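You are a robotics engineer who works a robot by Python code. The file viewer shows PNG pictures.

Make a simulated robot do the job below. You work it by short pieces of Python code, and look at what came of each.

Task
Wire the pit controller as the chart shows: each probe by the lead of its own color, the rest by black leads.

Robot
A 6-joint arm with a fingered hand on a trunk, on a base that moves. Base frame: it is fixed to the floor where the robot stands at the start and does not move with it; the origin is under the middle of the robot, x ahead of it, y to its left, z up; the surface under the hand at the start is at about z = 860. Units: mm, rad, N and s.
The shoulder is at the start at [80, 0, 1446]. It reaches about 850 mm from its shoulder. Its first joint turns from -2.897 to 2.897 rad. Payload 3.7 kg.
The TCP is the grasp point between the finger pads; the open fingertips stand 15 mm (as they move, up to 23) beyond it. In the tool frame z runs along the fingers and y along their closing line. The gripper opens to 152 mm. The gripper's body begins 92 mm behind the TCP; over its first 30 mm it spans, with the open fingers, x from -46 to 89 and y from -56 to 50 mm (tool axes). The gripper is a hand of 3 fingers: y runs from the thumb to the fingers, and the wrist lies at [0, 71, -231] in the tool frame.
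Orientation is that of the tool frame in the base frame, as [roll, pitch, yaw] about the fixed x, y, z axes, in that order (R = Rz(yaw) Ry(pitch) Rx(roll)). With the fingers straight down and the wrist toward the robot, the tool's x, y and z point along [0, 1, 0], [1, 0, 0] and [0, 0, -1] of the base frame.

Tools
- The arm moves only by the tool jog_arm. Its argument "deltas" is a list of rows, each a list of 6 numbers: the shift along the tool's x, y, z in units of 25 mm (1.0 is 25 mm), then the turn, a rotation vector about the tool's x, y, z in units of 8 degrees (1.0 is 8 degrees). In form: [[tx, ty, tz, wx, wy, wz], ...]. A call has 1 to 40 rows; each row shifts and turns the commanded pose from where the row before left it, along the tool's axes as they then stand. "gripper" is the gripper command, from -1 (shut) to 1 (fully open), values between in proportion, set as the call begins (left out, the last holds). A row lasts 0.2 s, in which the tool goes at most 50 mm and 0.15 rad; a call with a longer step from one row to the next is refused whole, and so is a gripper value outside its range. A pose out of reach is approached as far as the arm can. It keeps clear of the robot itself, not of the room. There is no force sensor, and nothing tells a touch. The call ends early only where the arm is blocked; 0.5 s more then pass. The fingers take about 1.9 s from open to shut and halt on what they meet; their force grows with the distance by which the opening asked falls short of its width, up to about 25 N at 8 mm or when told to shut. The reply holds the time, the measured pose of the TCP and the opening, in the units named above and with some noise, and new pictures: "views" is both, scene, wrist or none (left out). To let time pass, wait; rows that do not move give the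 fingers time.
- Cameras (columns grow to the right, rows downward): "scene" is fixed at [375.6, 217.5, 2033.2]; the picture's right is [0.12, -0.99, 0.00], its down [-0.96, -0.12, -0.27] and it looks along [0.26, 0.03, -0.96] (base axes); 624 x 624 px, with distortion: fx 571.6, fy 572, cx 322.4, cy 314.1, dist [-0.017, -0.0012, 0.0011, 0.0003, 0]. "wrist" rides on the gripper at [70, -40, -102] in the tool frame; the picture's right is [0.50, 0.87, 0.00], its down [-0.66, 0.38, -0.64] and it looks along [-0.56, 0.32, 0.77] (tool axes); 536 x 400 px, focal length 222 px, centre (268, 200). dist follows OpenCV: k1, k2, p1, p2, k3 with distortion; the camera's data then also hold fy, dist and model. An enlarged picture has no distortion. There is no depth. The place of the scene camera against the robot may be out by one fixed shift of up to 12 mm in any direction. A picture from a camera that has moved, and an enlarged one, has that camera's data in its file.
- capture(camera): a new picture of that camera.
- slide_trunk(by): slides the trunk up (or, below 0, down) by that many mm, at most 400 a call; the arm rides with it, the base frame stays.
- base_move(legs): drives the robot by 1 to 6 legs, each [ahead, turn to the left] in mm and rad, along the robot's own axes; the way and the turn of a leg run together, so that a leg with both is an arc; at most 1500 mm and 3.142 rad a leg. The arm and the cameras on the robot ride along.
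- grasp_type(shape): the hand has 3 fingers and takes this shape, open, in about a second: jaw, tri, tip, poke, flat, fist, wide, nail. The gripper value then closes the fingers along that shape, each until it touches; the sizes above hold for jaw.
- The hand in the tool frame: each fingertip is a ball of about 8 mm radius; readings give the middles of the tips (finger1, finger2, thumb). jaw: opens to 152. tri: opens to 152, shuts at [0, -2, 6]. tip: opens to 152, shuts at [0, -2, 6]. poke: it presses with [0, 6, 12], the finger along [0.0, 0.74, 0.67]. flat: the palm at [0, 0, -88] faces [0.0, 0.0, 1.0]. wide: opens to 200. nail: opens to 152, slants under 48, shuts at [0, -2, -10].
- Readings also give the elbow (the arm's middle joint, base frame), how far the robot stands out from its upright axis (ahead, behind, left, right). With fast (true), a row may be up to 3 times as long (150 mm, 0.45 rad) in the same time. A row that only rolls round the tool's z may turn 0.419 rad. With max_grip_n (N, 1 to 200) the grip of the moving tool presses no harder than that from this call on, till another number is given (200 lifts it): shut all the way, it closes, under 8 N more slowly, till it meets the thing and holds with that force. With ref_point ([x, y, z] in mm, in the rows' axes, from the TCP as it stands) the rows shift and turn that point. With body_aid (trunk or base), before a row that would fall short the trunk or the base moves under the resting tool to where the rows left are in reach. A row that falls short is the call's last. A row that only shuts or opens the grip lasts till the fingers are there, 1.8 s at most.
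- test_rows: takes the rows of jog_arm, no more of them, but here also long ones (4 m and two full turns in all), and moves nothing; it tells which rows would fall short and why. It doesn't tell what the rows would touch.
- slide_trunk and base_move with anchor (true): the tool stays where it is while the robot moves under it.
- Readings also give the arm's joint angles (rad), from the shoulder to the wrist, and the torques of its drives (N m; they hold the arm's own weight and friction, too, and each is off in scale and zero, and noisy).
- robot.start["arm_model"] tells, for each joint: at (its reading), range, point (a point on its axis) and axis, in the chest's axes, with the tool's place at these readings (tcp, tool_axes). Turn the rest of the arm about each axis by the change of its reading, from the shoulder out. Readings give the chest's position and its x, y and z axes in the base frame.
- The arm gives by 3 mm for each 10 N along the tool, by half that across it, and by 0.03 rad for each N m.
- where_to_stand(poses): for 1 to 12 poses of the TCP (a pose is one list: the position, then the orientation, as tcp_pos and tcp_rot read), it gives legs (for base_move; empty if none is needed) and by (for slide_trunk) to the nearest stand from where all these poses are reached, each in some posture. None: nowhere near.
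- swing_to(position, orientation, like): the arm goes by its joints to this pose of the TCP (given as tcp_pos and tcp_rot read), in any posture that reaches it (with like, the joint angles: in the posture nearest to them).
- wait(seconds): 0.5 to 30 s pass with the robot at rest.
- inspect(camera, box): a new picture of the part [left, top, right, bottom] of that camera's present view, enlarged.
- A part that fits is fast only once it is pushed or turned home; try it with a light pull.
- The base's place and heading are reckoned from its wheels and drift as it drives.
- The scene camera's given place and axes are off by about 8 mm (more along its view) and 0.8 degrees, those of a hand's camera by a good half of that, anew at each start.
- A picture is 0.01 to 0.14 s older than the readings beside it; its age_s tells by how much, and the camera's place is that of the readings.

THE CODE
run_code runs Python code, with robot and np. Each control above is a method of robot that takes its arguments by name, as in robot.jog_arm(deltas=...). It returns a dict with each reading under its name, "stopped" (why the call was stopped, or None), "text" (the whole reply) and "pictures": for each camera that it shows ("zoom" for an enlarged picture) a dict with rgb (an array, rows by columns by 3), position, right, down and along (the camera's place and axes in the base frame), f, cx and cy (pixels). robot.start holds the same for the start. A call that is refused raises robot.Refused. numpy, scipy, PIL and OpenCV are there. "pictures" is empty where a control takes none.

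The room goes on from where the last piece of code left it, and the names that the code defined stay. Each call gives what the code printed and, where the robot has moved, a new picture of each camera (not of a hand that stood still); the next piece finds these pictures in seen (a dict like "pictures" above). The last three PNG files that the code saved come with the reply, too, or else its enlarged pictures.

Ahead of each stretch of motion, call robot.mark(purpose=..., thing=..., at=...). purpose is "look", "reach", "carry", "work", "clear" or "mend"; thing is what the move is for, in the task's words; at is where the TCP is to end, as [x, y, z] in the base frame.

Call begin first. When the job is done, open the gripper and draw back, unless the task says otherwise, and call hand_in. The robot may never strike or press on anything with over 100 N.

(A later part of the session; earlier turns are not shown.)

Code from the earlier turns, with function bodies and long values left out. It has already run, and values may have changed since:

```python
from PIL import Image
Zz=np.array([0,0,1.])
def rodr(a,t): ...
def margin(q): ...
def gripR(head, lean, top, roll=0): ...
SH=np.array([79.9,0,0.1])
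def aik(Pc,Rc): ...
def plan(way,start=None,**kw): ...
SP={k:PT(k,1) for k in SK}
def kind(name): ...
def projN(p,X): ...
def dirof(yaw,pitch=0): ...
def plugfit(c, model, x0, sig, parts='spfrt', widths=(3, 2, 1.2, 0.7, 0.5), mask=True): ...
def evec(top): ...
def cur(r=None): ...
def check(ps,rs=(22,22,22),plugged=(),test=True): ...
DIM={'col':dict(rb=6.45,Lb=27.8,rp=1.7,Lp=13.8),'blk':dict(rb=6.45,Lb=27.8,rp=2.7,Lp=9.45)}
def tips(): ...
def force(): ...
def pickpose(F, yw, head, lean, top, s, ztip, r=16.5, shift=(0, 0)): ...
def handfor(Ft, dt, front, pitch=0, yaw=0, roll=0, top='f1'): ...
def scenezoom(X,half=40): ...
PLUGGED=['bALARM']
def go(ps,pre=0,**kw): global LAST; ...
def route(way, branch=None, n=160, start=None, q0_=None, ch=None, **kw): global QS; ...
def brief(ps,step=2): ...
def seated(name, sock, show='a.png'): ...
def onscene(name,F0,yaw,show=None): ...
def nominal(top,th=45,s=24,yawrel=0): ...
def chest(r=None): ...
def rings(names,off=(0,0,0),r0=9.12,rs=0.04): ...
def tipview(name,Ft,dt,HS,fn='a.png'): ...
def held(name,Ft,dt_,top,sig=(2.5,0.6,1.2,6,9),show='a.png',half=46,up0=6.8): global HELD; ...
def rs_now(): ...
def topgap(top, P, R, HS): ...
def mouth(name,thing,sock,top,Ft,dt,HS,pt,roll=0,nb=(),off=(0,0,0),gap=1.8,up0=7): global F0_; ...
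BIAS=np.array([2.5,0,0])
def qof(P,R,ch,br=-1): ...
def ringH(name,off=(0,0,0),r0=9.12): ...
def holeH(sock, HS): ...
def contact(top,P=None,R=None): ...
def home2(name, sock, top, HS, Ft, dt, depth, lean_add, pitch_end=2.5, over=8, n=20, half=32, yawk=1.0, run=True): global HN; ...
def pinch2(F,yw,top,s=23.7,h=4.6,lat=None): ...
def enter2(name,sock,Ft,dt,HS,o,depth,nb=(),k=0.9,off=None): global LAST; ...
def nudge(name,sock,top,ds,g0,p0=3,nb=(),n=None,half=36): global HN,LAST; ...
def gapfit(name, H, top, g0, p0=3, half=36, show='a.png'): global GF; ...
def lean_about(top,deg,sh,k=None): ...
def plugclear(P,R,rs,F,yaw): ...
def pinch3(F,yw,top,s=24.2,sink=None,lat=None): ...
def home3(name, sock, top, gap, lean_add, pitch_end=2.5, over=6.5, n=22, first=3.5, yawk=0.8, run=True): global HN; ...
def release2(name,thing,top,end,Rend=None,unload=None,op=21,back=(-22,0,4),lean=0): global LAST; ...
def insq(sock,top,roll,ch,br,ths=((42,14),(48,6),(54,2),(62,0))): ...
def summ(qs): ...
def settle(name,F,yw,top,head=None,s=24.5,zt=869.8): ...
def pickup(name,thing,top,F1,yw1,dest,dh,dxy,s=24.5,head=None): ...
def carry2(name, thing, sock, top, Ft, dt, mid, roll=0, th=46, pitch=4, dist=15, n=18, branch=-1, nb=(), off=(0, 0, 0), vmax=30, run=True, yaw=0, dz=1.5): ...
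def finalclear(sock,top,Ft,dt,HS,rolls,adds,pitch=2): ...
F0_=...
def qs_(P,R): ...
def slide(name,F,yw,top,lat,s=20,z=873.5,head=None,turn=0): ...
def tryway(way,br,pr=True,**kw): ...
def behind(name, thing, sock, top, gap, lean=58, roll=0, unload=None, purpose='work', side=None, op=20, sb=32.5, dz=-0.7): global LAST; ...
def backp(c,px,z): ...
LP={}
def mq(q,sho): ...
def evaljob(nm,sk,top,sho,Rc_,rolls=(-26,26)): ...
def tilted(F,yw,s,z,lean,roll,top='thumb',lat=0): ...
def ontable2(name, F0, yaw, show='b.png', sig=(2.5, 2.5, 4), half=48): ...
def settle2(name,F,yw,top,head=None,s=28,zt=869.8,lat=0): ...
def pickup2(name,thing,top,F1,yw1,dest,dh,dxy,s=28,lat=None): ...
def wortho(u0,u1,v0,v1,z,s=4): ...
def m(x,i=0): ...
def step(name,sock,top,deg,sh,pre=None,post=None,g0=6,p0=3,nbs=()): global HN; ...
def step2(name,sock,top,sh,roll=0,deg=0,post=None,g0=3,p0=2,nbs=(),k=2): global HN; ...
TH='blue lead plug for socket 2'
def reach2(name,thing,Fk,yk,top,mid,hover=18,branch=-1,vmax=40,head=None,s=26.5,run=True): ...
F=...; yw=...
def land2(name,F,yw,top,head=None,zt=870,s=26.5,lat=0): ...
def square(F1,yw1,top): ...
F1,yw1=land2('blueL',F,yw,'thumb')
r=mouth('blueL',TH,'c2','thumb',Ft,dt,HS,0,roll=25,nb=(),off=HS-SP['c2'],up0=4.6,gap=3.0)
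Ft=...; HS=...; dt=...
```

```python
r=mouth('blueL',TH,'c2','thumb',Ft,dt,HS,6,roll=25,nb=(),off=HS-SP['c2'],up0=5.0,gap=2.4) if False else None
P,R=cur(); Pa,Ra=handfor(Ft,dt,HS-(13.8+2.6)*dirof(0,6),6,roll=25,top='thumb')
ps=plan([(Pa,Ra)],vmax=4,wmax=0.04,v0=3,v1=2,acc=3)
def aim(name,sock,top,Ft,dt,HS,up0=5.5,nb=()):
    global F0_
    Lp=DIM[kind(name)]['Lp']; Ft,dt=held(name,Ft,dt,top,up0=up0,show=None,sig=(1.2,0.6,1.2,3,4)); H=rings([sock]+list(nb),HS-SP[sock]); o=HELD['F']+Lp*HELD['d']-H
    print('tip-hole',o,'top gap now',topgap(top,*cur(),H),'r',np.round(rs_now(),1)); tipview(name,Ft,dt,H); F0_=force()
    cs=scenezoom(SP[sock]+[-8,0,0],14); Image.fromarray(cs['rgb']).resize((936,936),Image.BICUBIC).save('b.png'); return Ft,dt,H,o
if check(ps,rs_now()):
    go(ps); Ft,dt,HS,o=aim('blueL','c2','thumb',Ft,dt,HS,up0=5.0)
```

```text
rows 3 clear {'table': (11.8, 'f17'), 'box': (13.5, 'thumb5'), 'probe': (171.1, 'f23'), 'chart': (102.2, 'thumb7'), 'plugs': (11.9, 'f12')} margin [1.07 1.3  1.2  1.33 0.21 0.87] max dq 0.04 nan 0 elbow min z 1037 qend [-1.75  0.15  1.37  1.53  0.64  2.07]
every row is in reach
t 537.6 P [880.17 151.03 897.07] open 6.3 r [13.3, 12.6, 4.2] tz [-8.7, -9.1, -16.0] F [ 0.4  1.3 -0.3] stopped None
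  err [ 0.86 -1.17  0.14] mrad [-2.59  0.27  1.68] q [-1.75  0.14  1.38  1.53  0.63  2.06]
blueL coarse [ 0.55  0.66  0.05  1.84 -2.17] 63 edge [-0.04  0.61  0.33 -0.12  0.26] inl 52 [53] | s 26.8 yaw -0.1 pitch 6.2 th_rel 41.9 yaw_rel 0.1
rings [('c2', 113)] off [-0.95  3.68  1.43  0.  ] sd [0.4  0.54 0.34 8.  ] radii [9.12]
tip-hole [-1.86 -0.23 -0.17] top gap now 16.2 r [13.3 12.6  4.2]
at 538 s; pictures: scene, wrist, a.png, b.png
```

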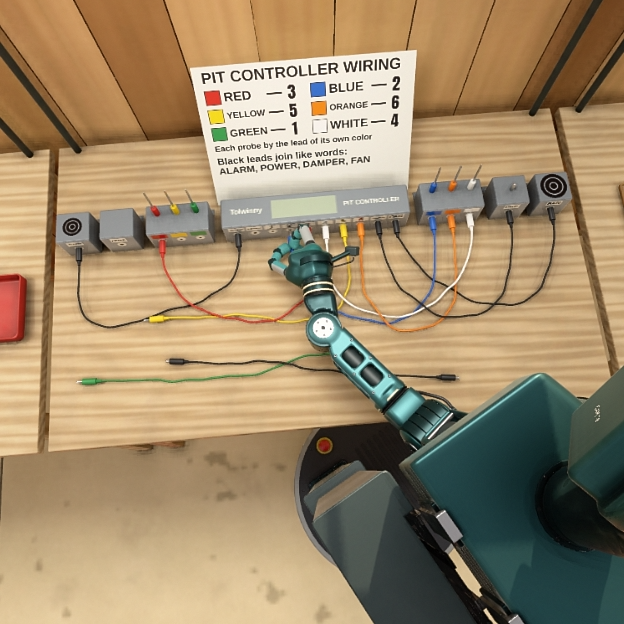

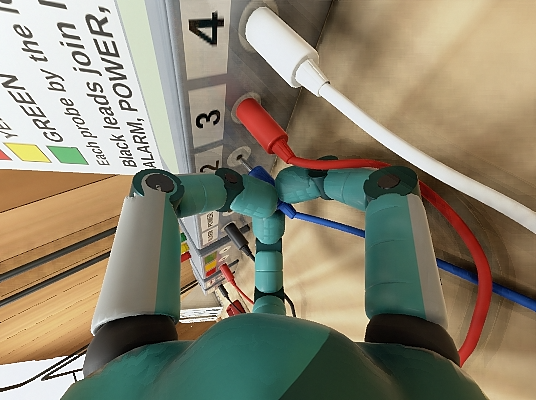

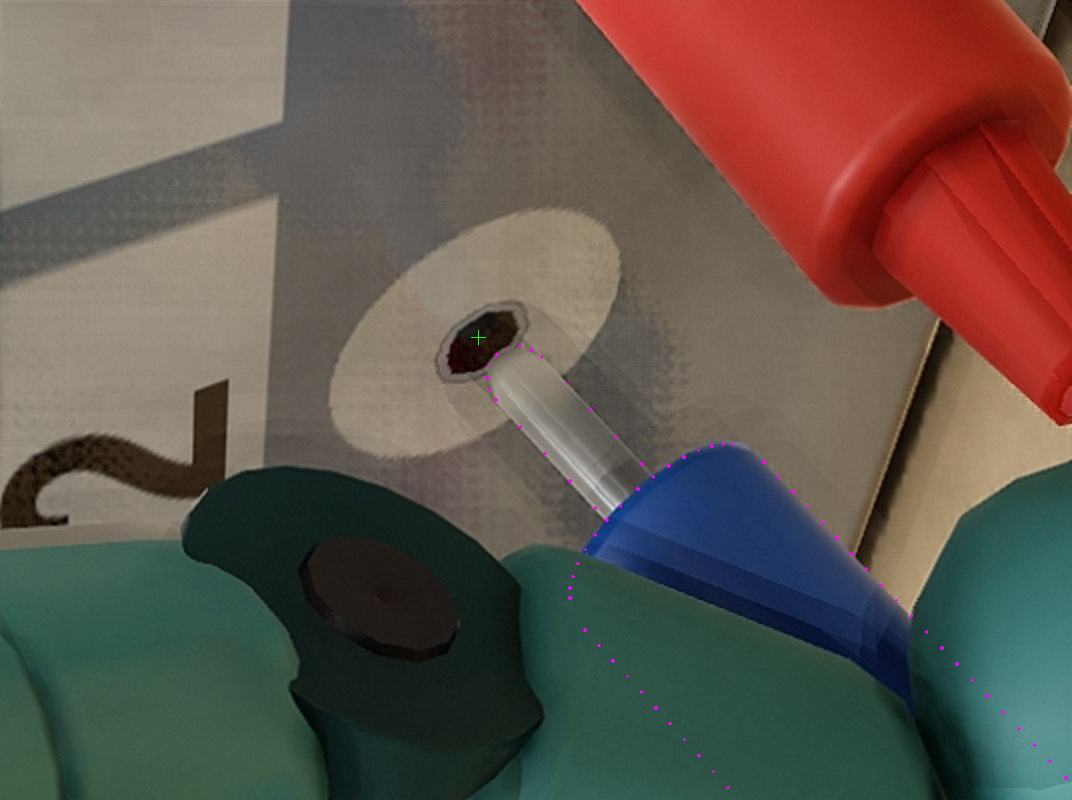

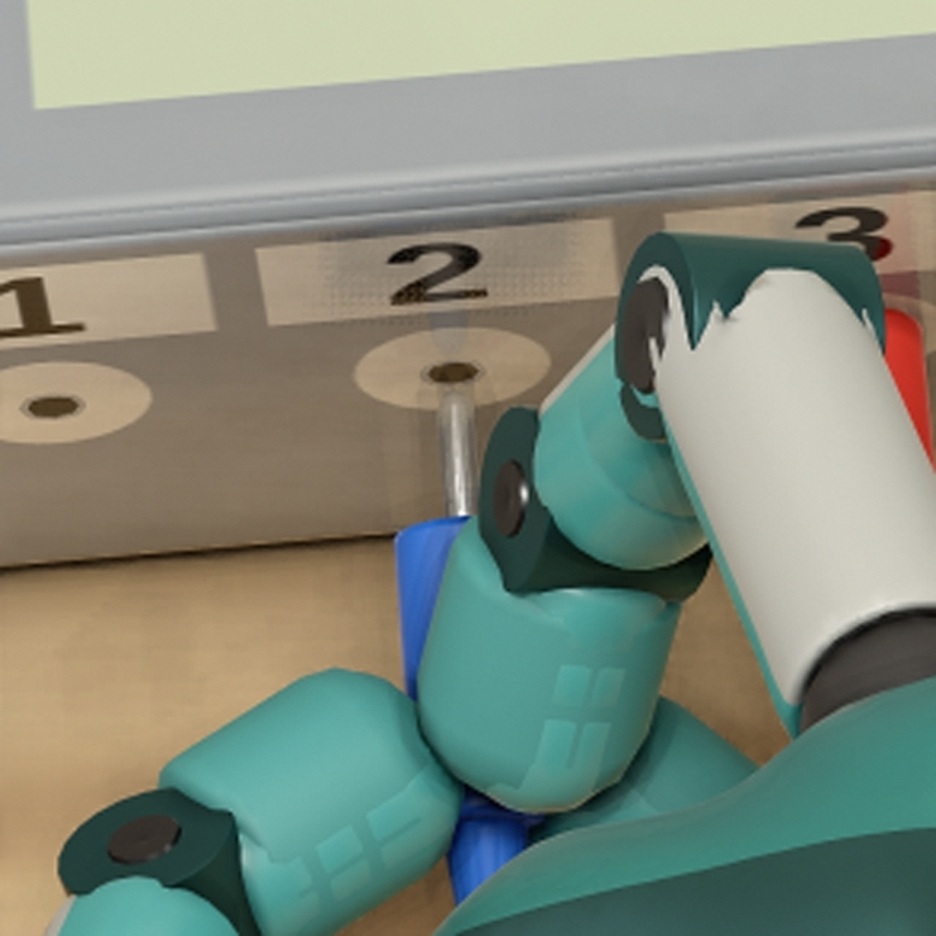

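```python
HN=HS; x=step('blueL','c2','thumb',3,[4.0,-0.6,3.4],pre=[4.4,0.1,0.5],g0=8,p0=3,nbs=('c3',))
```

```text
rows 3 clear {'table': (12.1, 'f17'), 'box': (6.8, 'thumb4'), 'probe': (169.0, 'f23'), 'chart': (96.6, 'thumb7'), 'plugs': (5.1, 'f13')} margin [1.11 1.3  1.2  1.33 0.3  0.82] max dq 0.06 nan 0 elbow min z 1036 qend [-1.75  0.17  1.32  1.42  0.66  2.18]
every row is in reach
t 538.6 P [886.33 150.44 899.24] open 5.5 r [13.3, 12.6, 4.2] tz [-8.7, -9.1, -16.0] F [-5.7 -1.1 -2.7] stopped None
  err [-2.04 -0.08 -1.75] mrad [-2.82  4.75  0.24] q [-1.76  0.16  1.33  1.43  0.67  2.17]
dF [-6.16 -2.34 -2.4 ]
ring inl 112 r 9.15 moved [ 1.93 -0.52 -0.39]
blueL gap 9.4 yaw -0.7 pitch 3.7 44 [45] tips [[-26.7, -13.7, -0.8], [-28.0, 6.7, 8.3], [-25.1, -8.3, 15.5]] top gap 12.2 lean 55.4
tcp-hole [-25.94  -1.84   1.11] neighbours now [(5.9, 'f12')] at flush [(3.0, 'f12')]
at 539 s; pictures: scene, wrist, a.png
```

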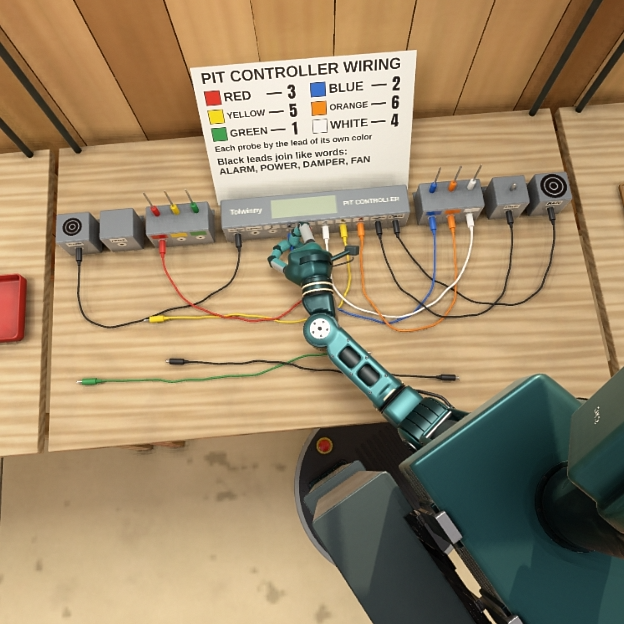

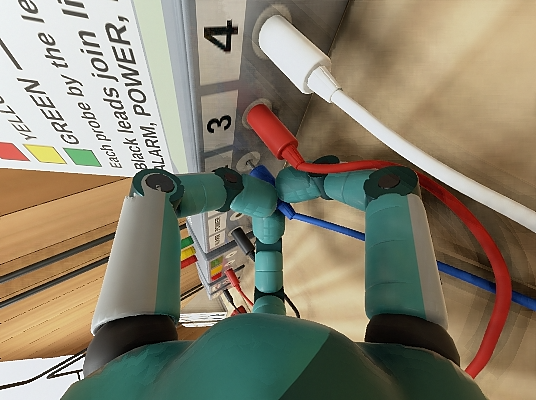

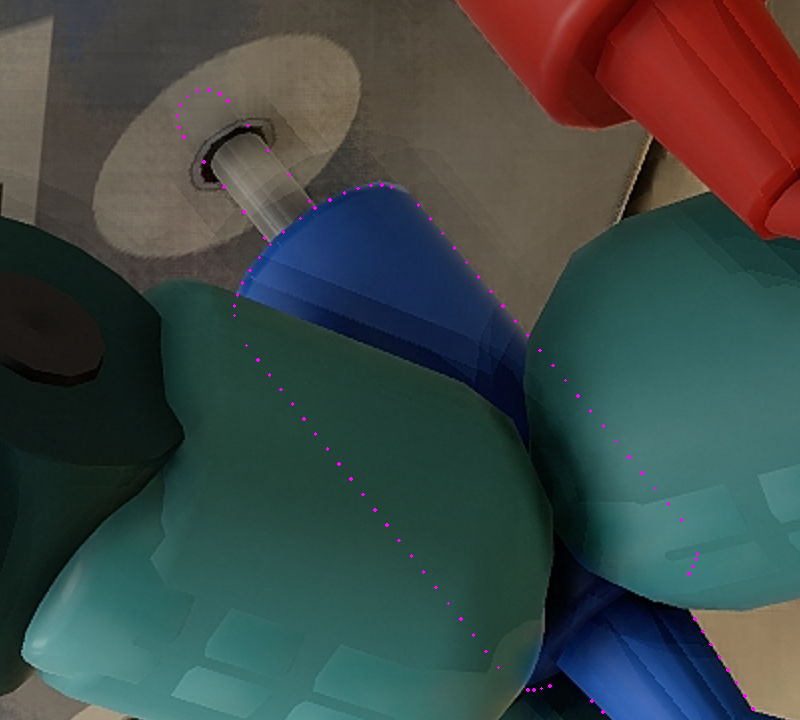

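```python
x=step2('blueL','c2','thumb',[5.0,-1.0,2.2],post=[3.2,-0.3,0.2],g0=3,nbs=('c3',),k=2)
```

```text
rows 3 clear {'table': (12.2, 'f17'), 'box': (0.5, 'thumb4'), 'probe': (167.2, 'f24'), 'chart': (90.1, 'thumb7'), 'plugs': (1.1, 'f14')} margin [1.11 1.31 1.24 1.43 0.29 0.84] max dq 0.01 nan 0 elbow min z 1037 qend [-1.74  0.18  1.31  1.43  0.65  2.16]
every row is in reach
t 539.5 P [890.81 149.9  901.32] open 5.5 r [13.3, 13.3, 4.2] tz [-8.7, -9.4, -16.0] F [-9.8  0.5 -3.3] stopped None
  err [-3.73  0.76 -0.31] mrad [-0.57  1.1   2.46] q [-1.74  0.17  1.32  1.43  0.65  2.16]
dF [-10.23  -0.77  -2.98]
ring inl 74 r 9.28 moved [1.   0.57 0.43]
blueL gap 4.7 yaw 1.1 pitch 1.2 43 [44] tips [[-26.7, -13.8, -0.8], [-28.1, 7.3, 8.8], [-25.7, -8.4, 15.6]] top gap 7.1 lean 55.3
tcp-hole [-20.97  -2.95   2.77] neighbours now [(2.7, 'f12')] at flush [(1.2, 'f12')]
at 540 s; pictures: scene, wrist, a.png
```

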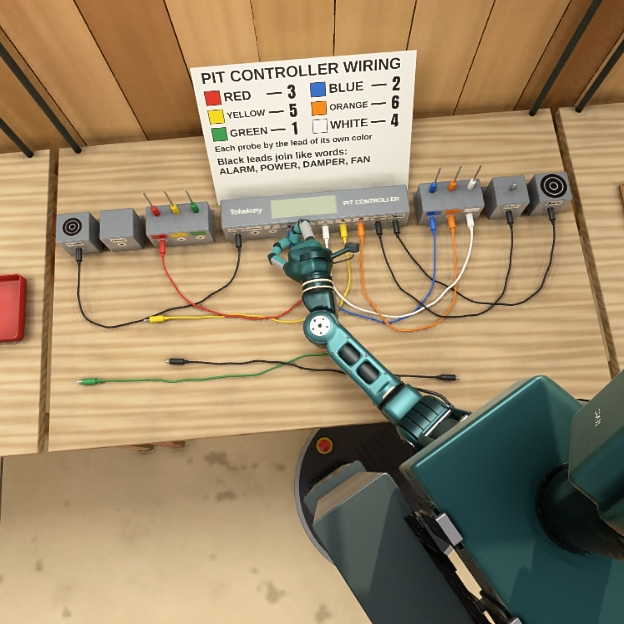

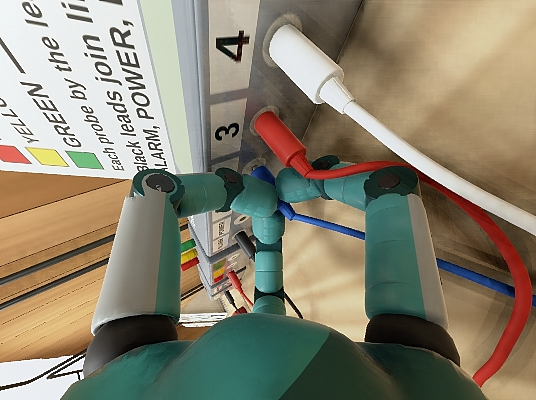

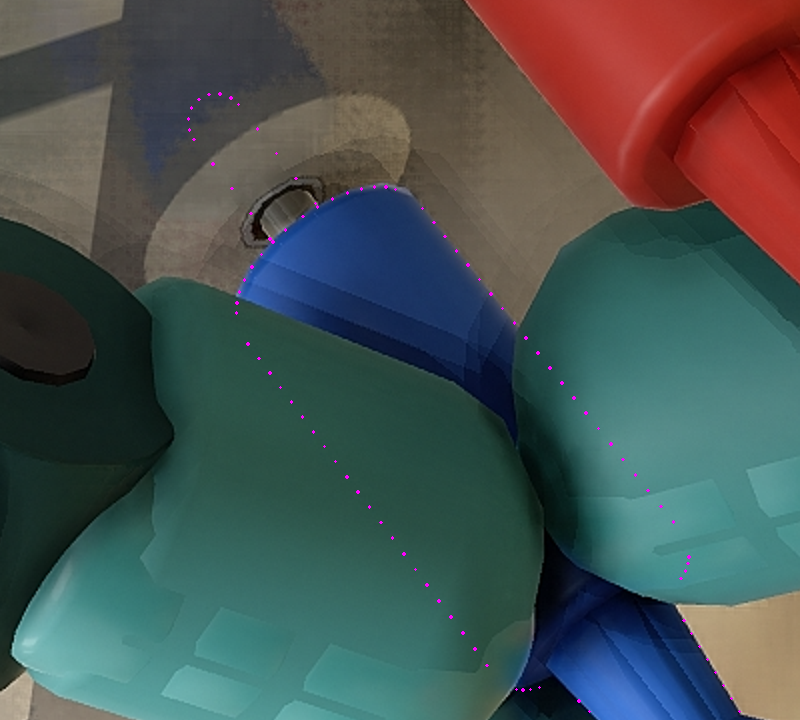

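```python
x=step2('blueL','c2','thumb',[4.6,0.2,-0.3],post=[2.4,0,-0.2],g0=0.5,nbs=('c3',),k=2)
```

```text
rows 3 clear {'table': (13.9, 'f17'), 'box': (-2.8, 'thumb4'), 'probe': (164.4, 'f24'), 'chart': (86.7, 'thumb7'), 'plugs': (0.7, 'f14')} margin [1.12 1.32 1.25 1.43 0.31 0.82] max dq 0.01 nan 0 elbow min z 1039 qend [-1.73  0.19  1.29  1.41  0.64  2.18]
every row is in reach
t 540.5 P [897.82 151.06 901.71] open 5.6 r [13.3, 13.3, 4.2] tz [-8.7, -9.4, -16.0] F [-14.7  -0.7  -2.1] stopped None
  err [0.01 0.97 0.89] mrad [ 3.48 -0.46 -0.11] q [-1.73  0.19  1.29  1.42  0.64  2.18]
dF [-15.11  -2.01  -1.8 ]
ring inl 57 r 9.06 moved [ 2.31 -0.13  0.63]
blueL gap -0.4 yaw -1.5 pitch 2.1 40 [41] tips [[-25.0, -13.8, -0.9], [-27.2, 7.2, 8.8], [-24.0, -8.4, 15.5]] top gap 1.0 lean 55.4
tcp-hole [-14.77  -1.66   2.53] neighbours now [(1.6, 'f12')] at flush [(1.8, 'f12')]
at 541 s; pictures: scene, wrist, a.png
```

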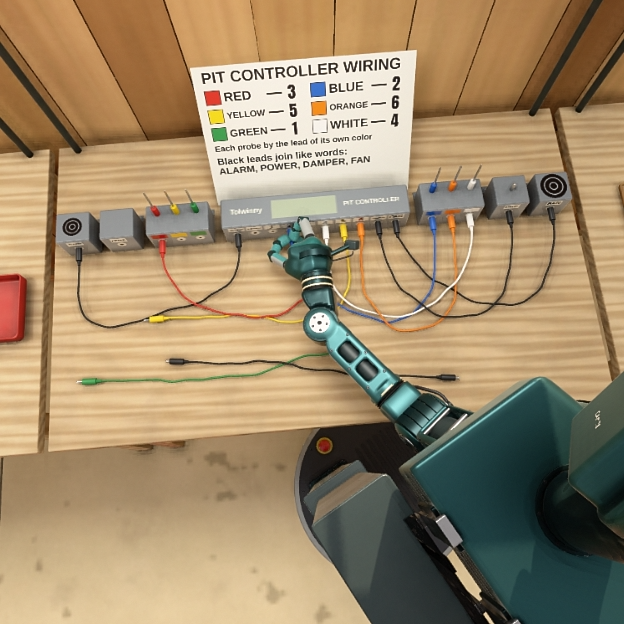

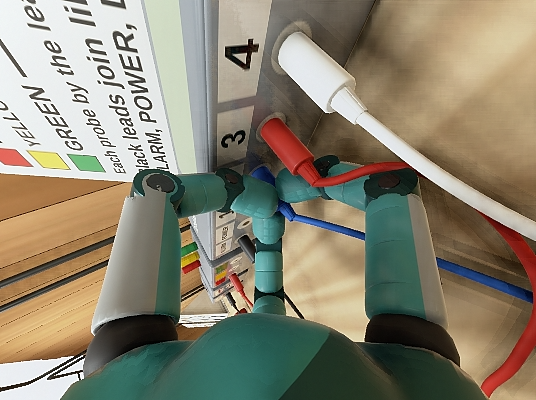

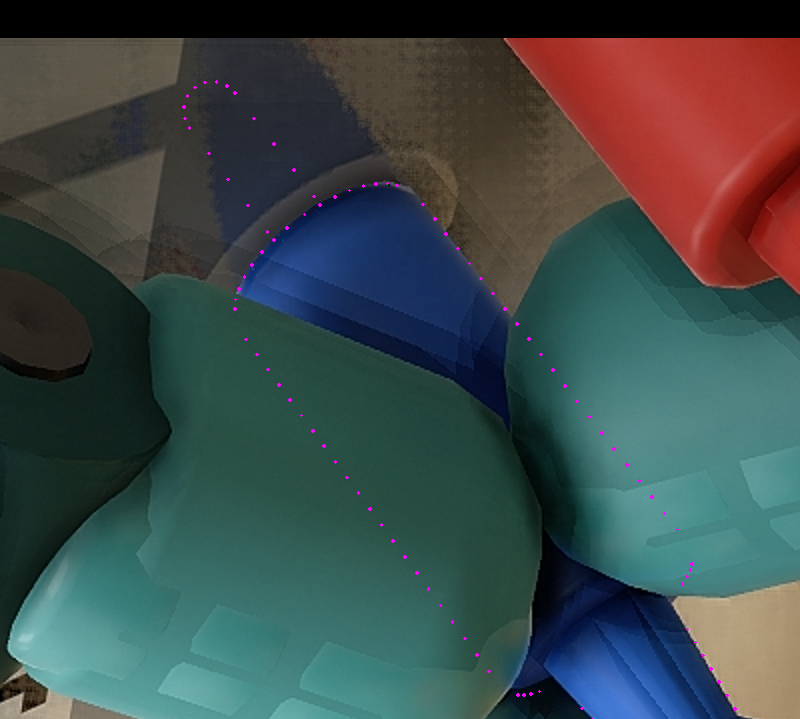

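```python
release2('blueL',TH,'thumb',[-68,16,48],gripR(6,48,'thumb',16),back=(-25,4,1),op=21,unload=5.8)
PLUGGED.append('c2'); seated('blueL','c2','b.png'); print(PLUGGED)
```

```text
unload 5.8 dF [-2.84  1.02 -2.89]
[(896, 150, 901, 56), (886, 151, 901, 56), (871, 153, 902, 56), (853, 157, 910, 55), (840, 161, 925, 53), (832, 164, 939, 51), (828, 166, 949, 50)]
rows 6 clear {'table': (12.8, 'f17'), 'box': (-9.5, 'thumb3'), 'probe': (162.7, 'f23'), 'chart': (80.6, 'thumb3'), 'plugs': (2.4, 'f12')} margin [0.97 1.21 0.85 1.02 0.22 0.82] max dq 0.2 nan 0 elbow min z 1029 qend [-1.89  0.06  1.71  1.85  0.74  1.51]
every row is in reach
t 542.7 P [828.51 165.51 949.56] open 22.1 r [18.8, 18.9, 18.8] tz [-10.1, -9.6, -10.4] F [0.7 0.2 0.2] stopped None
  err [ 0.48 -0.01  0.52] mrad [2.23 2.58 2.47] q [-1.89  0.06  1.72  1.85  0.74  1.51]
['bALARM', 'bred', 'cALARM', 'c3', 'bblue', 'bFAN', 'cFAN', 'c5', 'bor', 'bwh', 'bDAMPER', 'c6', 'cDAMPER', 'c4', 'c2']
at 543 s; pictures: scene, wrist, b.png
```

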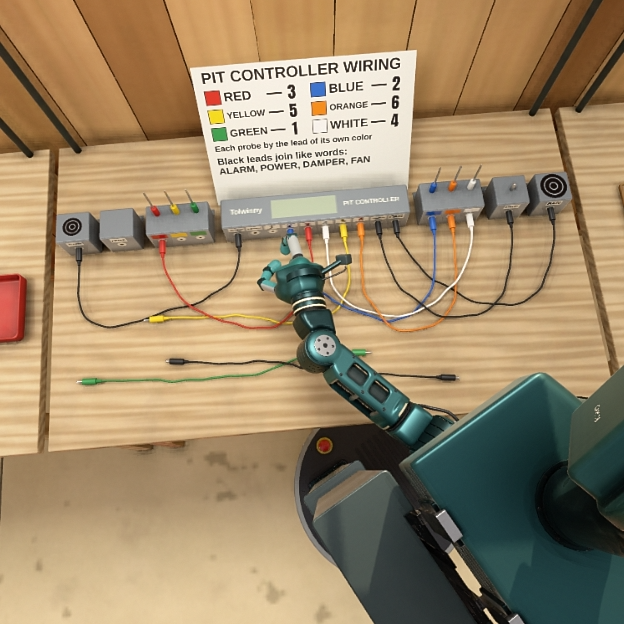

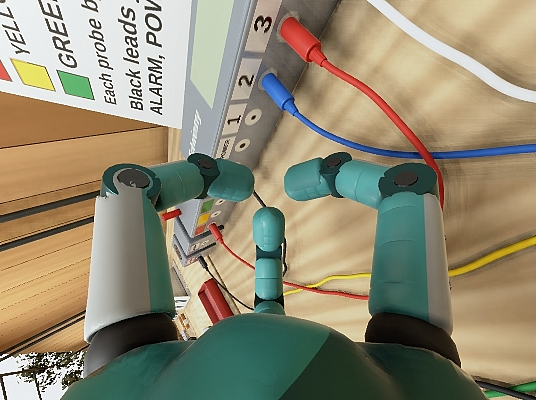

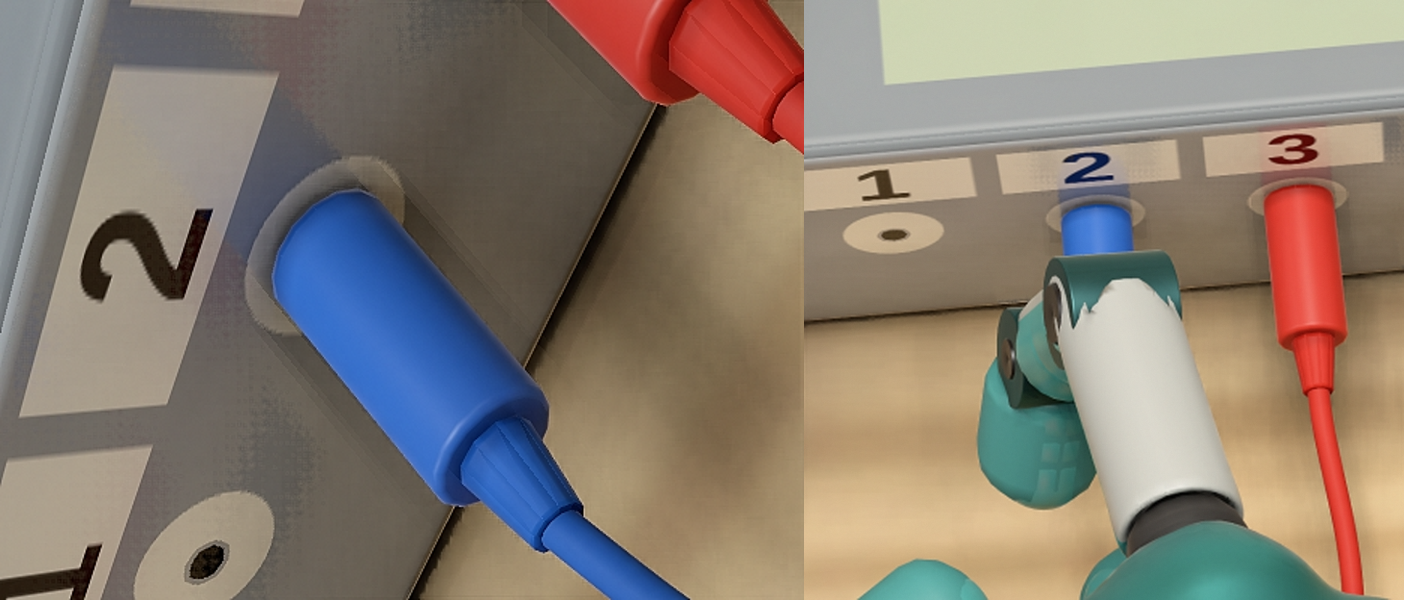

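```python
from scipy.ndimage import map_coordinates, gaussian_filter1d
def gapscene(s,n=2):
    # profile down the plug's axis: top of the ring, then top of the plug's front edge
    out=[]
    for k in range(n):
        cs=scenezoom(SP[s]-[10,0,0],24); cam=cs['position']; w=SP[s]-cam; sl=w[0]/-w[2]; sv=w[1]/-w[2]
        ts=np.arange(5,-8,-0.04); prof=[]
        for dv in np.linspace(-1.5,1.5,7):
            X=SP[s]+np.c_[ts,np.full_like(ts,dv),np.full_like(ts,6.45)]; q=projN(cs,X)
            prof.append(np.stack([map_coordinates(cs['rgb'][...,c].astype(float),[q[:,1]-.5,q[:,0]-.5],order=1) for c in range(3)],1))
        out.append(np.mean(prof,0))
    return ts,np.mean(out,0),sl
names=[s for s in sorted(PLUGGED,key=lambda s:-SP[s][1])]
W=Image.new('RGB',(100*len(names),700),'white'); from PIL import ImageDraw; D_=ImageDraw.Draw(W)
for i,s in enumerate(names):
    ts,pr,sl=gapscene(s); g=np.linalg.norm(gaussian_filter1d(pr,3,axis=0,order=1),axis=1)
    pk=[j for j in range(2,len(g)-2) if g[j]>=g[j-1] and g[j]>g[j+1] and g[j]>0.15*g.max()]
    print(s,'flush rim',round(2.67*sl,2),[(round(ts[j],2),round(g[j],1)) for j in pk])
    W.paste(Image.fromarray(np.repeat(pr[:,None,:],90,1).astype(np.uint8)).resize((90,650)),(100*i,30)); D_.text((100*i+5,5),s,fill='black')
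W.save('a.png')
```

```text
bALARM flush rim 1.19 [(np.float64(3.0), np.float64(9.4)), (np.float64(1.28), np.float64(4.9)), (np.float64(0.2), np.float64(5.1)), (np.float64(-0.64), np.float64(6.3)), (np.float64(-1.32), np.float64(6.1))]
bred flush rim 1.19 [(np.float64(2.92), np.float64(9.2)), (np.float64(1.76), np.float64(1.5)), (np.float64(1.2), np.float64(4.8)), (np.float64(0.48), np.float64(4.4)), (np.float64(-0.2), np.float64(5.8)), (np.float64(-0.88), np.float64(4.4)), (np.float64(-1.76), np.float64(1.7))]
cALARM flush rim 1.19 [(np.float64(3.0), np.float64(9.5)), (np.float64(1.28), np.float64(5.7)), (np.float64(0.08), np.float64(5.0)), (np.float64(-0.84), np.float64(5.7)), (np.float64(-1.48), np.float64(6.9))]
c2 flush rim 1.19 [(np.float64(4.8), np.float64(17.2)), (np.float64(4.0), np.float64(18.9)), (np.float64(2.96), np.float64(8.5)), (np.float64(1.24), np.float64(4.6)), (np.float64(0.24), np.float64(4.0)), (np.float64(-0.68), np.float64(5.9)), (np.float64(-1.24), np.float64(4.8))]
c3 flush rim 1.19 [(np.float64(4.84), np.float64(11.7)), (np.float64(4.04), np.float64(19.4)), (np.float64(2.96), np.float64(8.4)), (np.float64(1.24), np.float64(4.8)), (np.float64(0.56), np.float64(3.3)), (np.float64(-0.16), np.float64(5.5)), (np.float64(-0.8), np.float64(4.9))]
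c4 flush rim 1.19 [(np.float64(4.88), np.float64(2.8)), (np.float64(3.96), np.float64(2.8)), (np.float64(2.96), np.float64(7.0)), (np.float64(1.24), np.float64(2.9)), (np.float64(0.12), np.float64(5.4)), (np.float64(-0.76), np.float64(17.7))]
c5 flush rim 1.19 [(np.float64(4.84), np.float64(9.7)), (np.float64(4.0), np.float64(15.6)), (np.float64(2.96), np.float64(7.4)), (np.float64(1.24), np.float64(3.9)), (np.float64(0.16), np.float64(4.9)), (np.float64(-0.4), np.float64(9.3)), (np.float64(-1.0), np.float64(3.5))]
c6 flush rim 1.19 [(np.float64(4.84), np.float64(5.3)), (np.float64(4.12), np.float64(16.2)), (np.float64(2.96), np.float64(8.0)), (np.float64(1.24), np.float64(4.4)), (np.float64(0.16), np.float64(5.7)), (np.float64(-0.44), np.float64(7.6)), (np.float64(-1.04), np.float64(3.7))]
cDAMPER flush rim 1.19 [(np.float64(2.96), np.float64(8.6)), (np.float64(1.8), np.float64(1.3)), (np.float64(1.24), np.float64(5.0)), (np.float64(0.64), np.float64(3.3)), (np.float64(-0.0), np.float64(7.4)), (np.float64(-0.68), np.float64(4.4))]
cFAN flush rim 1.19 [(np.float64(3.0), np.float64(8.6)), (np.float64(1.28), np.float64(5.1)), (np.float64(0.2), np.float64(5.1)), (np.float64(-0.52), np.float64(5.6)), (np.float64(-1.2), np.float64(5.9))]
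bblue flush rim 1.19 [(np.float64(2.96), np.float64(7.5)), (np.float64(2.08), np.float64(1.1)), (np.float64(1.76), np.float64(1.2)), (np.float64(1.2), np.float64(5.0)), (np.float64(0.6), np.float64(3.2)), (np.float64(-0.12), np.float64(6.6)), (np.float64(-0.68), np.float64(4.0)), (np.float64(-1.84), np.float64(1.6))]
bor flush rim 1.19 [(np.float64(3.04), np.float64(6.1)), (np.float64(1.8), np.float64(1.4)), (np.float64(1.24), np.float64(4.5)), (np.float64(0.28), np.float64(4.8)), (np.float64(-0.4), np.float64(6.4)), (np.float64(-1.0), np.float64(3.2)), (np.float64(-1.8), np.float64(1.5))]
bwh flush rim 1.19 [(np.float64(3.0), np.float64(7.8)), (np.float64(1.28), np.float64(3.6)), (np.float64(0.36), np.float64(5.4)), (np.float64(-0.28), np.float64(12.2))]
bDAMPER flush rim 1.19 [(np.float64(3.0), np.float64(8.9)), (np.float64(1.24), np.float64(5.3)), (np.float64(0.48), np.float64(4.4)), (np.float64(-0.16), np.float64(8.0)), (np.float64(-0.88), np.float64(3.6))]
bFAN flush rim 1.19 [(np.float64(4.84), np.float64(11.6)), (np.float64(2.96), np.float64(9.5)), (np.float64(1.2), np.float64(5.7)), (np.float64(0.08), np.float64(5.5)), (np.float64(-0.64), np.float64(5.3)), (np.float64(-1.28), np.float64(4.6))]
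at 543 s; pictures: a.png
```

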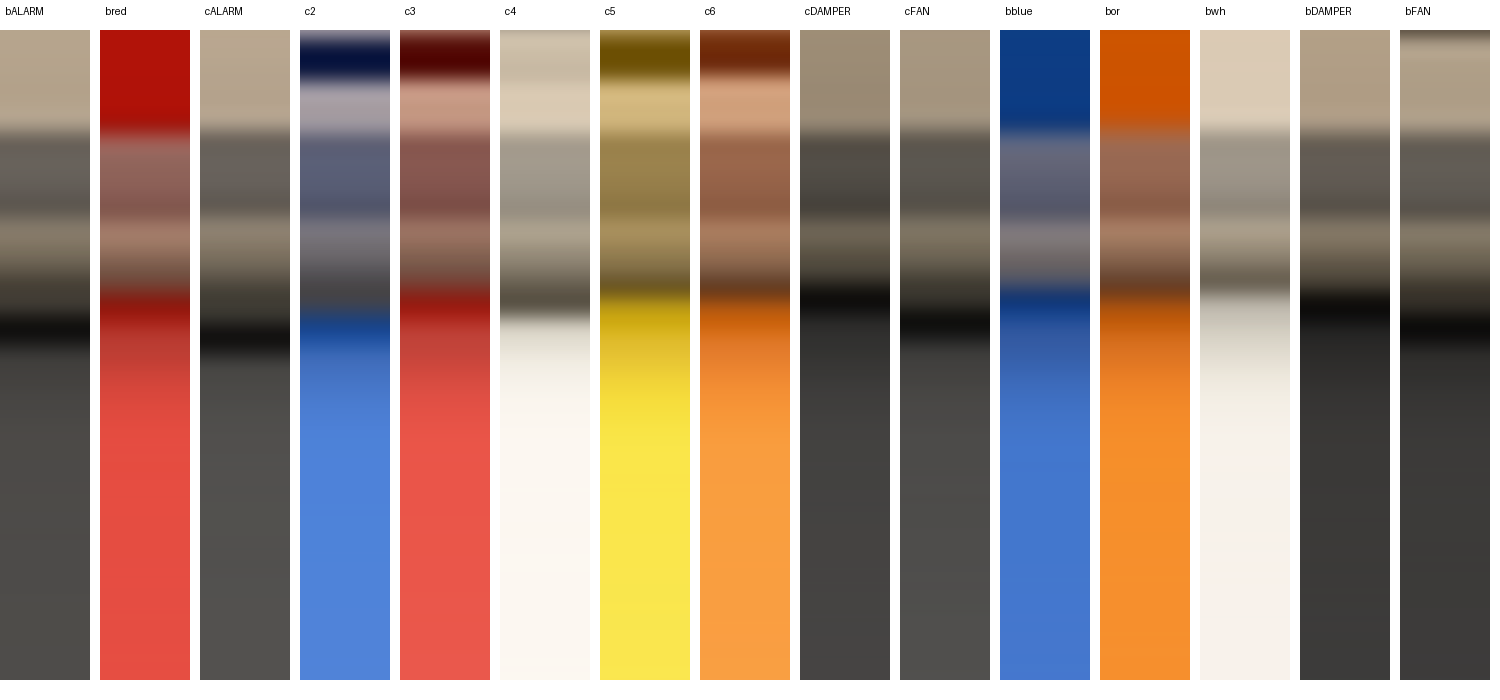

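```python
COLS={'bred','c2','c3','c4','c5','c6','bblue','bor','bwh','byel','bgr','c1'}
def rearscene(s):
    cs=scenezoom(SP[s]-[16,0,0],24); ts=np.arange(-24,-38,-0.04); res=[]
    m=lambda x,i=0:(SP[s]+[0,x[3],x[4]]-x[0]*dirof(x[1],x[2]),dirof(x[1],x[2]),DIM['col' if s in COLS else 'blk'])
    x,i2=plugfit(cs,m,np.array([0.3,0,1,0,0.]),[1,3,3,0.15,0.15],widths=(1.0,.6,.4),parts='sfr')
    return x,i2
for s in names:
    x,i2=rearscene(s); print(s,np.round(x,2),i2['n'],i2['inl'])
```

```text
bALARM [0.33 0.8  1.82 0.09 0.03] 64 64
bred [-0.12 -0.07  0.91  0.22  0.06] 64 64
cALARM [ 0.34  2.08  2.71 -0.19 -0.03] 64 64
c2 [ 0.33 -0.9   0.6  -0.14 -0.01] 30 28
c3 [-0.15  0.98  0.74 -0.19  0.01] 64 64
c4 [ 0.2  -0.38  3.64  0.01  0.01] 64 64
c5 [-0.11  1.33  1.93 -0.15  0.02] 64 64
c6 [ 0.06 -0.55  1.2   0.03 -0.  ] 64 64
cDAMPER [ 0.1   1.29 -2.19 -0.16  0.02] 64 64
cFAN [ 0.24  2.14  1.26 -0.12  0.02] 64 63
bblue [-0.16  0.03  0.72 -0.01  0.01] 64 64
bor [ 0.25  0.07 -0.27  0.05 -0.01] 64 64
bwh [-0.23  0.48  3.25  0.13 -0.02] 64 64
bDAMPER [-0.07 -0.74  0.96  0.12 -0.05] 64 63
bFAN [ 0.13  0.27  2.6   0.05 -0.03] 64 63
at 543 s; pictures: 3857_zoom.png, 3858_zoom.png, 3859_zoom.png
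```

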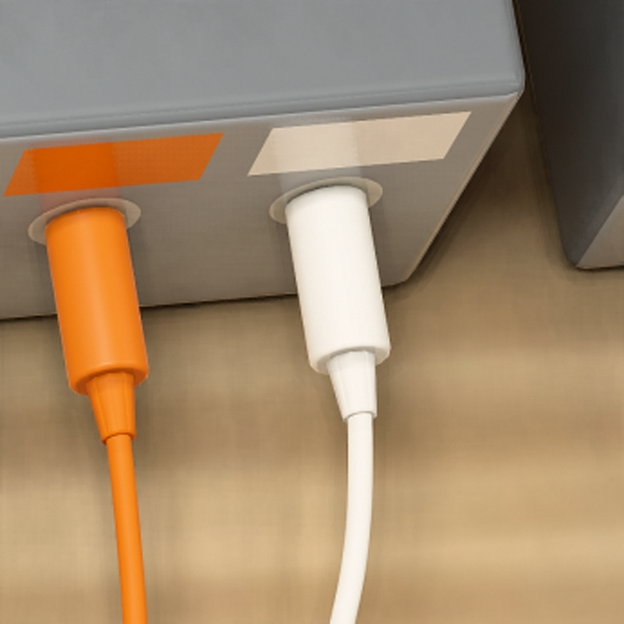

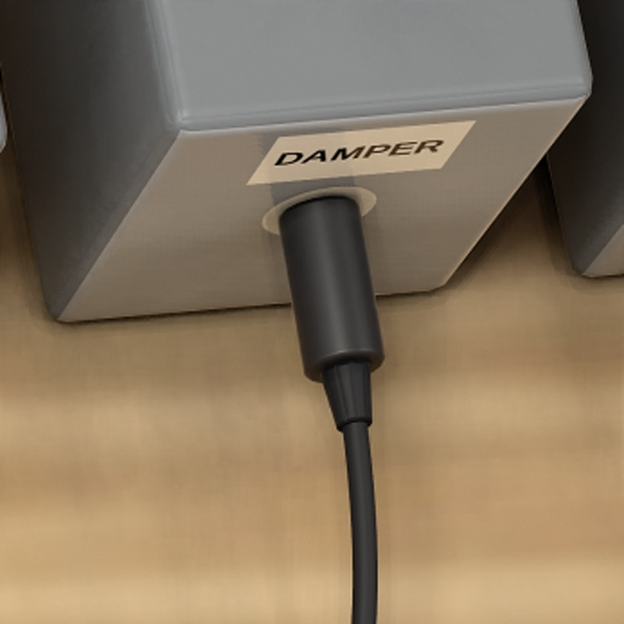

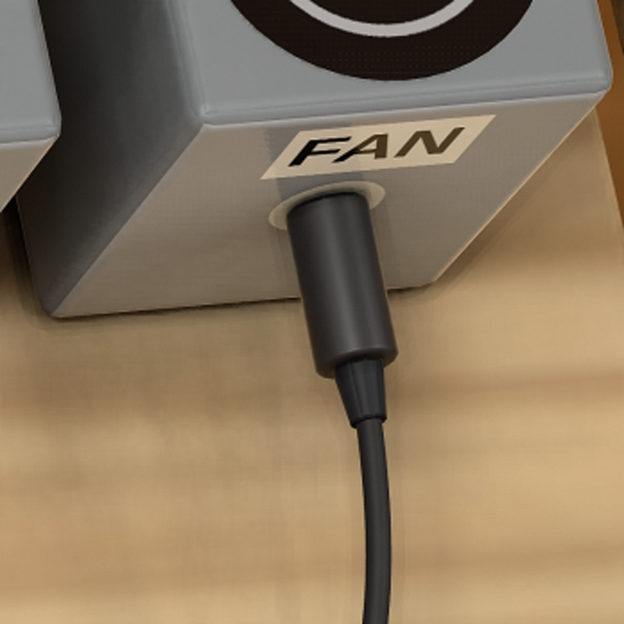

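```python
for n in ['yelL','k3L','k3R','grL','grR']: LP[n]=onscene(n,LP[n][0][:2],LP[n][1])
C0,Rc=chest()
def detail(nm,sk,top,sho,hd,rolls=(-26,26)):
    Rc_=rodr(Zz,np.radians(hd)); Cc=np.array(sho,float)-Rc_@SH; ik=lambda P,R:[q for q in aik(Rc_.T@(P-Cc),Rc_.T@R)]
    Fk,yk=LP[nm]; s=[q for q in ik(*pickpose(Fk-BIAS,yk,yk,30,top,26.5,869.5)) if margin(q).min()>-0.1]; print(nm,top,'pick',[np.round(q,2).tolist() for q in s])
    for roll in rolls:
        for br in (-1,1):
            qs=[]
            for th,gap in ((33,22),(36,10),(44,4),(52,0)):
                s=[q for q in ik(*handfor(*nominal(top,th-2,27.5),SP[sk]-BIAS-[gap,0,0],2,roll=roll,top=top)) if np.sign(q[4])==br]
                if s: qs.append(s[0])
            qs=np.array(qs)
            if len(qs)==4 and min(margin(q).min() for q in qs)>0: print('    ',sk,roll,br,'q1-3',np.round(qs[-1,:3],2),'q4',np.round(qs[:,3],1),'q5',np.round(qs[:,4],2),'q6',np.round(qs[:,5],1))
for top in ('f1','thumb'): detail('k3R','cPOWER',top,C0+Rc@SH,-61)
print()
for j in [('yelL','byel','thumb'),('k3L','bPOWER','thumb'),('grL','bgr','thumb'),('grR','c1','f1'),('k3R','cPOWER','f1')]: detail(*j,(385,215,1368),64,(-26,0,26) if j[1]=='bPOWER' else (-26,26))
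```

```text
yelL scene [752.48 456.07  90.02] [491] [477] edge [752.27 455.97  90.21] 67 63
k3L scene [660.06 416.11  83.22] [293] [88] edge [660.5  416.06  83.18] 67 61
k3R scene [ 574.51 -157.82  -97.26] [364] [168] edge [ 574.86 -157.69  -97.38] 67 61
grL scene [633.62 594.18  88.47] [495] [291] edge [634.04 594.04  87.82] 67 65
grR scene [642.55  16.61 -94.5 ] [352] [120] edge [642.9   16.47 -94.32] 61 56
k3R f1 pick [[-1.55, -0.46, 2.3, -0.43, -1.42, 3.05]]
     cPOWER -26 -1 q1-3 [-1.89  0.66  0.89] q4 [-0.  -0.  -0.1 -0.2] q5 [-1.29 -1.24 -1.2  -1.13] q6 [1.6 1.6 1.6 1.6]
     cPOWER 26 -1 q1-3 [-1.62  0.3   1.3 ] q4 [0.9 0.9 0.9 0.9] q5 [-1.1  -1.05 -0.89 -0.71] q6 [1.2 1.1 1.1 1. ]
k3R thumb pick []
     cPOWER 26 -1 q1-3 [-1.9   0.36  1.01] q4 [-1.1 -1.2 -1.5 -1.8] q5 [-0.68 -0.67 -0.73 -0.86] q6 [-1.6 -1.4 -1.1 -0.8]
     cPOWER 26 1 q1-3 [-1.9   0.36  1.01] q4 [2.1 2.  1.6 1.4] q5 [0.68 0.67 0.73 0.86] q6 [1.6 1.7 2.  2.3]

yelL thumb pick [[0.98, 0.21, 1.46, 1.21, -1.48, 1.7]]
     byel -26 -1 q1-3 [0.49 0.18 1.29] q4 [-1.1 -1.2 -1.4 -1.8] q5 [-0.88 -0.81 -0.7  -0.64] q6 [-2.4 -2.3 -2.1 -1.8]
     byel -26 1 q1-3 [0.49 0.18 1.29] q4 [2.  1.9 1.7 1.4] q5 [0.88 0.81 0.7  0.64] q6 [0.7 0.8 1.  1.3]
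     byel 26 -1 q1-3 [0.72 0.05 1.46] q4 [-0.3 -0.5 -1.2 -1.8] q5 [-0.45 -0.38 -0.32 -0.41] q6 [-2.3 -2.2 -1.5 -0.9]
     byel 26 1 q1-3 [0.72 0.05 1.46] q4 [2.8 2.6 2.  1.3] q5 [0.45 0.38 0.32 0.41] q6 [0.8 1.  1.6 2.3]
k3L thumb pick [[1.07, -0.14, 1.87, 1.2, -1.47, 1.77]]
     bPOWER -26 -1 q1-3 [0.25 0.51 0.76] q4 [-1.3 -1.4 -1.6 -1.9] q5 [-1.01 -0.97 -0.92 -0.91] q6 [-2.1 -2.  -1.8 -1.6]
     bPOWER 0 -1 q1-3 [0.32 0.36 1.07] q4 [-1.1 -1.2 -1.5 -1.8] q5 [-0.85 -0.81 -0.78 -0.81] q6 [-2.  -1.9 -1.6 -1.3]
     bPOWER 0 1 q1-3 [0.32 0.36 1.07] q4 [2.1 2.  1.7 1.4] q5 [0.85 0.81 0.78 0.81] q6 [1.2 1.3 1.5 1.8]
     bPOWER 26 -1 q1-3 [0.4  0.26 1.17] q4 [-0.9 -1.1 -1.5 -1.8] q5 [-0.6  -0.57 -0.61 -0.73] q6 [-1.7 -1.6 -1.2 -0.9]
     bPOWER 26 1 q1-3 [0.4  0.26 1.17] q4 [2.2 2.1 1.7 1.4] q5 [0.6  0.57 0.61 0.73] q6 [1.4 1.6 1.9 2.3]
grL thumb pick [[0.45, 0.02, 1.7, 1.03, -0.99, 2.01], [0.45, 0.02, 1.7, -2.11, 0.99, -1.13]]
     bgr -26 -1 q1-3 [0.59 0.11 1.38] q4 [-1.1 -1.1 -1.4 -1.8] q5 [-0.81 -0.74 -0.61 -0.54] q6 [-2.5 -2.4 -2.2 -1.8]
     bgr -26 1 q1-3 [0.59 0.11 1.38] q4 [2.1 2.  1.7 1.4] q5 [0.81 0.74 0.61 0.54] q6 [0.7 0.7 1.  1.3]
     bgr 26 -1 q1-3 [0.84 0.01 1.51] q4 [-0.1 -0.2 -0.9 -1.9] q5 [-0.43 -0.35 -0.21 -0.29] q6 [-2.6 -2.5 -1.8 -0.8]
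grR f1 pick [[1.56, -0.2, 2.13, 0.1, -1.33, 2.1]]
     c1 -26 -1 q1-3 [1.13 0.16 1.7 ] q4 [0.1 0.1 0.2 0.2] q5 [-1.78 -1.72 -1.59 -1.44] q6 [0.9 0.9 0.8 0.7]
     c1 26 -1 q1-3 [1.55 0.27 1.35] q4 [1.1 1.1 1.1 1.2] q5 [-1.86 -1.8  -1.69 -1.58] q6 [0.7 0.7 0.6 0.5]
k3R f1 pick [[2.21, 0.02, 1.9, 0.41, -1.47, 1.55]]
     cPOWER -26 -1 q1-3 [1.03 0.17 1.7 ] q4 [0.1 0.1 0.1 0.1] q5 [-1.76 -1.7  -1.57 -1.42] q6 [1.  1.  0.9 0.8]
     cPOWER 26 -1 q1-3 [1.46 0.22 1.41] q4 [1.1 1.1 1.1 1.1] q5 [-1.8  -1.74 -1.63 -1.5 ] q6 [0.8 0.7 0.6 0.5]
at 543 s; pictures: 3862_zoom.png, 3863_zoom.png, 3864_zoom.png
```

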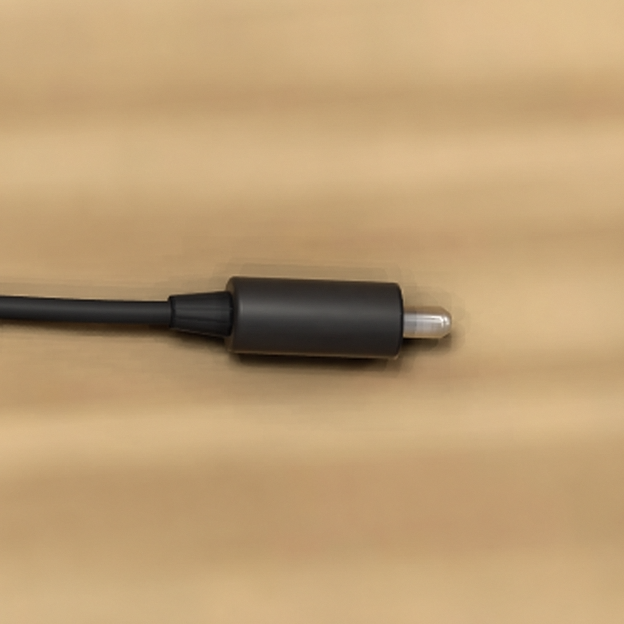

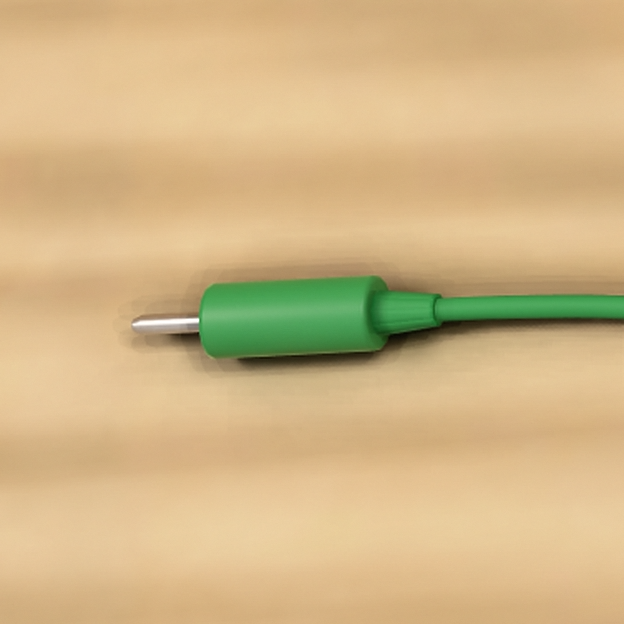

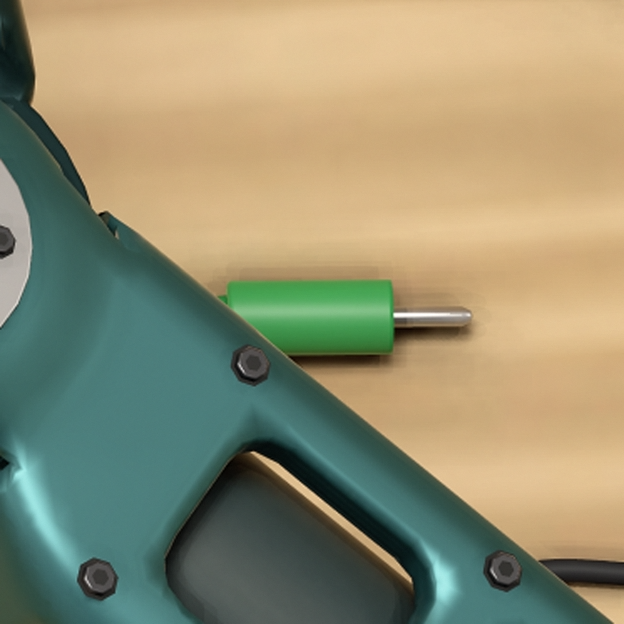

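```python
Fk,yk=LP['yelL']; Rh=gripR(90,30,'thumb'); Pw=np.array([748,375,935.])
legs=[[-220,0],[122,2.12]]
def sweep(legs,n=6):
    C,Rc_=chest(); out=[]
    for a,t in legs:
        psi=np.arctan2(Rc_[1,0],Rc_[0,0])
        for k in np.linspace(0,1,n):
            d=a*k*np.sinc(t*k/2/np.pi); c=C+d*np.array([np.cos(psi+t*k/2),np.sin(psi+t*k/2),0]); R2=rodr(Zz,t*k)@Rc_; out.append((c,R2))
        C,Rc_=out[-1]
    return out
for c,R2 in sweep(legs): print(np.round(c+R2@SH),round(np.degrees(np.arctan2(R2[1,0],R2[0,0]))),np.round(qof(Pw,Rh,(c,R2),-1),2))
ps=route([(np.array([800,240,962.]),None),(Pw,Rh)],branch={1:-1},vmax=40,v0=8,v1=6,acc=9); brief(ps,3); ok=check(ps,(21,)*3)
```

```text
[ 398. -119. 1369.] -61 [-1.8   0.55  1.17  1.02 -0.96  2.03]
[ 377.  -80. 1369.] -61 [-1.71  0.52  1.22  1.05 -1.05  2.  ]
[ 356.  -42. 1369.] -61 [-1.61  0.51  1.24  1.08 -1.14  1.96]
[ 334.   -3. 1369.] -61 [-1.52  0.51  1.24  1.12 -1.22  1.91]
[ 313.   35. 1369.] -61 [-1.42  0.52  1.21  1.15 -1.3   1.86]
[ 291.   74. 1369.] -61 [-1.33  0.55  1.16  1.18 -1.37  1.8 ]
[ 291.   74. 1369.] -61 [-1.33  0.55  1.16  1.18 -1.37  1.8 ]
[ 333.   78. 1369.] -37 [-0.92  0.42  1.4   1.16 -1.4   1.9 ]
[ 368.   98. 1369.] -12 [-0.47  0.3   1.59  1.16 -1.45  1.95]
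[ 393.  132. 1369.] 12 [ 0.02  0.21  1.72  1.18 -1.53  1.97]
[ 401.  172. 1369.] 36 [ 0.56  0.17  1.77  1.22 -1.63  1.94]
[ 392.  213. 1369.] 61 [ 1.1   0.19  1.74  1.26 -1.73  1.9 ]
[(829, 166, 950, 50), (818, 192, 956, 54), (798, 244, 962, 58), (778, 298, 958, 53), (759, 345, 946, 42), (749, 372, 936, 31)]
rows 16 clear {'table': (66.2, 'f13'), 'box': (70.9, 'thumb2'), 'probe': (109.8, 'cam'), 'chart': (143.2, 'thumb3'), 'plugs': (61.4, 'f10')} margin [0.98 1.16 0.85 1.01 0.22 0.97] max dq 0.15 nan 0 elbow min z 1028 qend [-1.8   0.55  1.17  1.02 -0.96  2.03]
every row is in reach
at 543 s; pictures: scene, wrist
```

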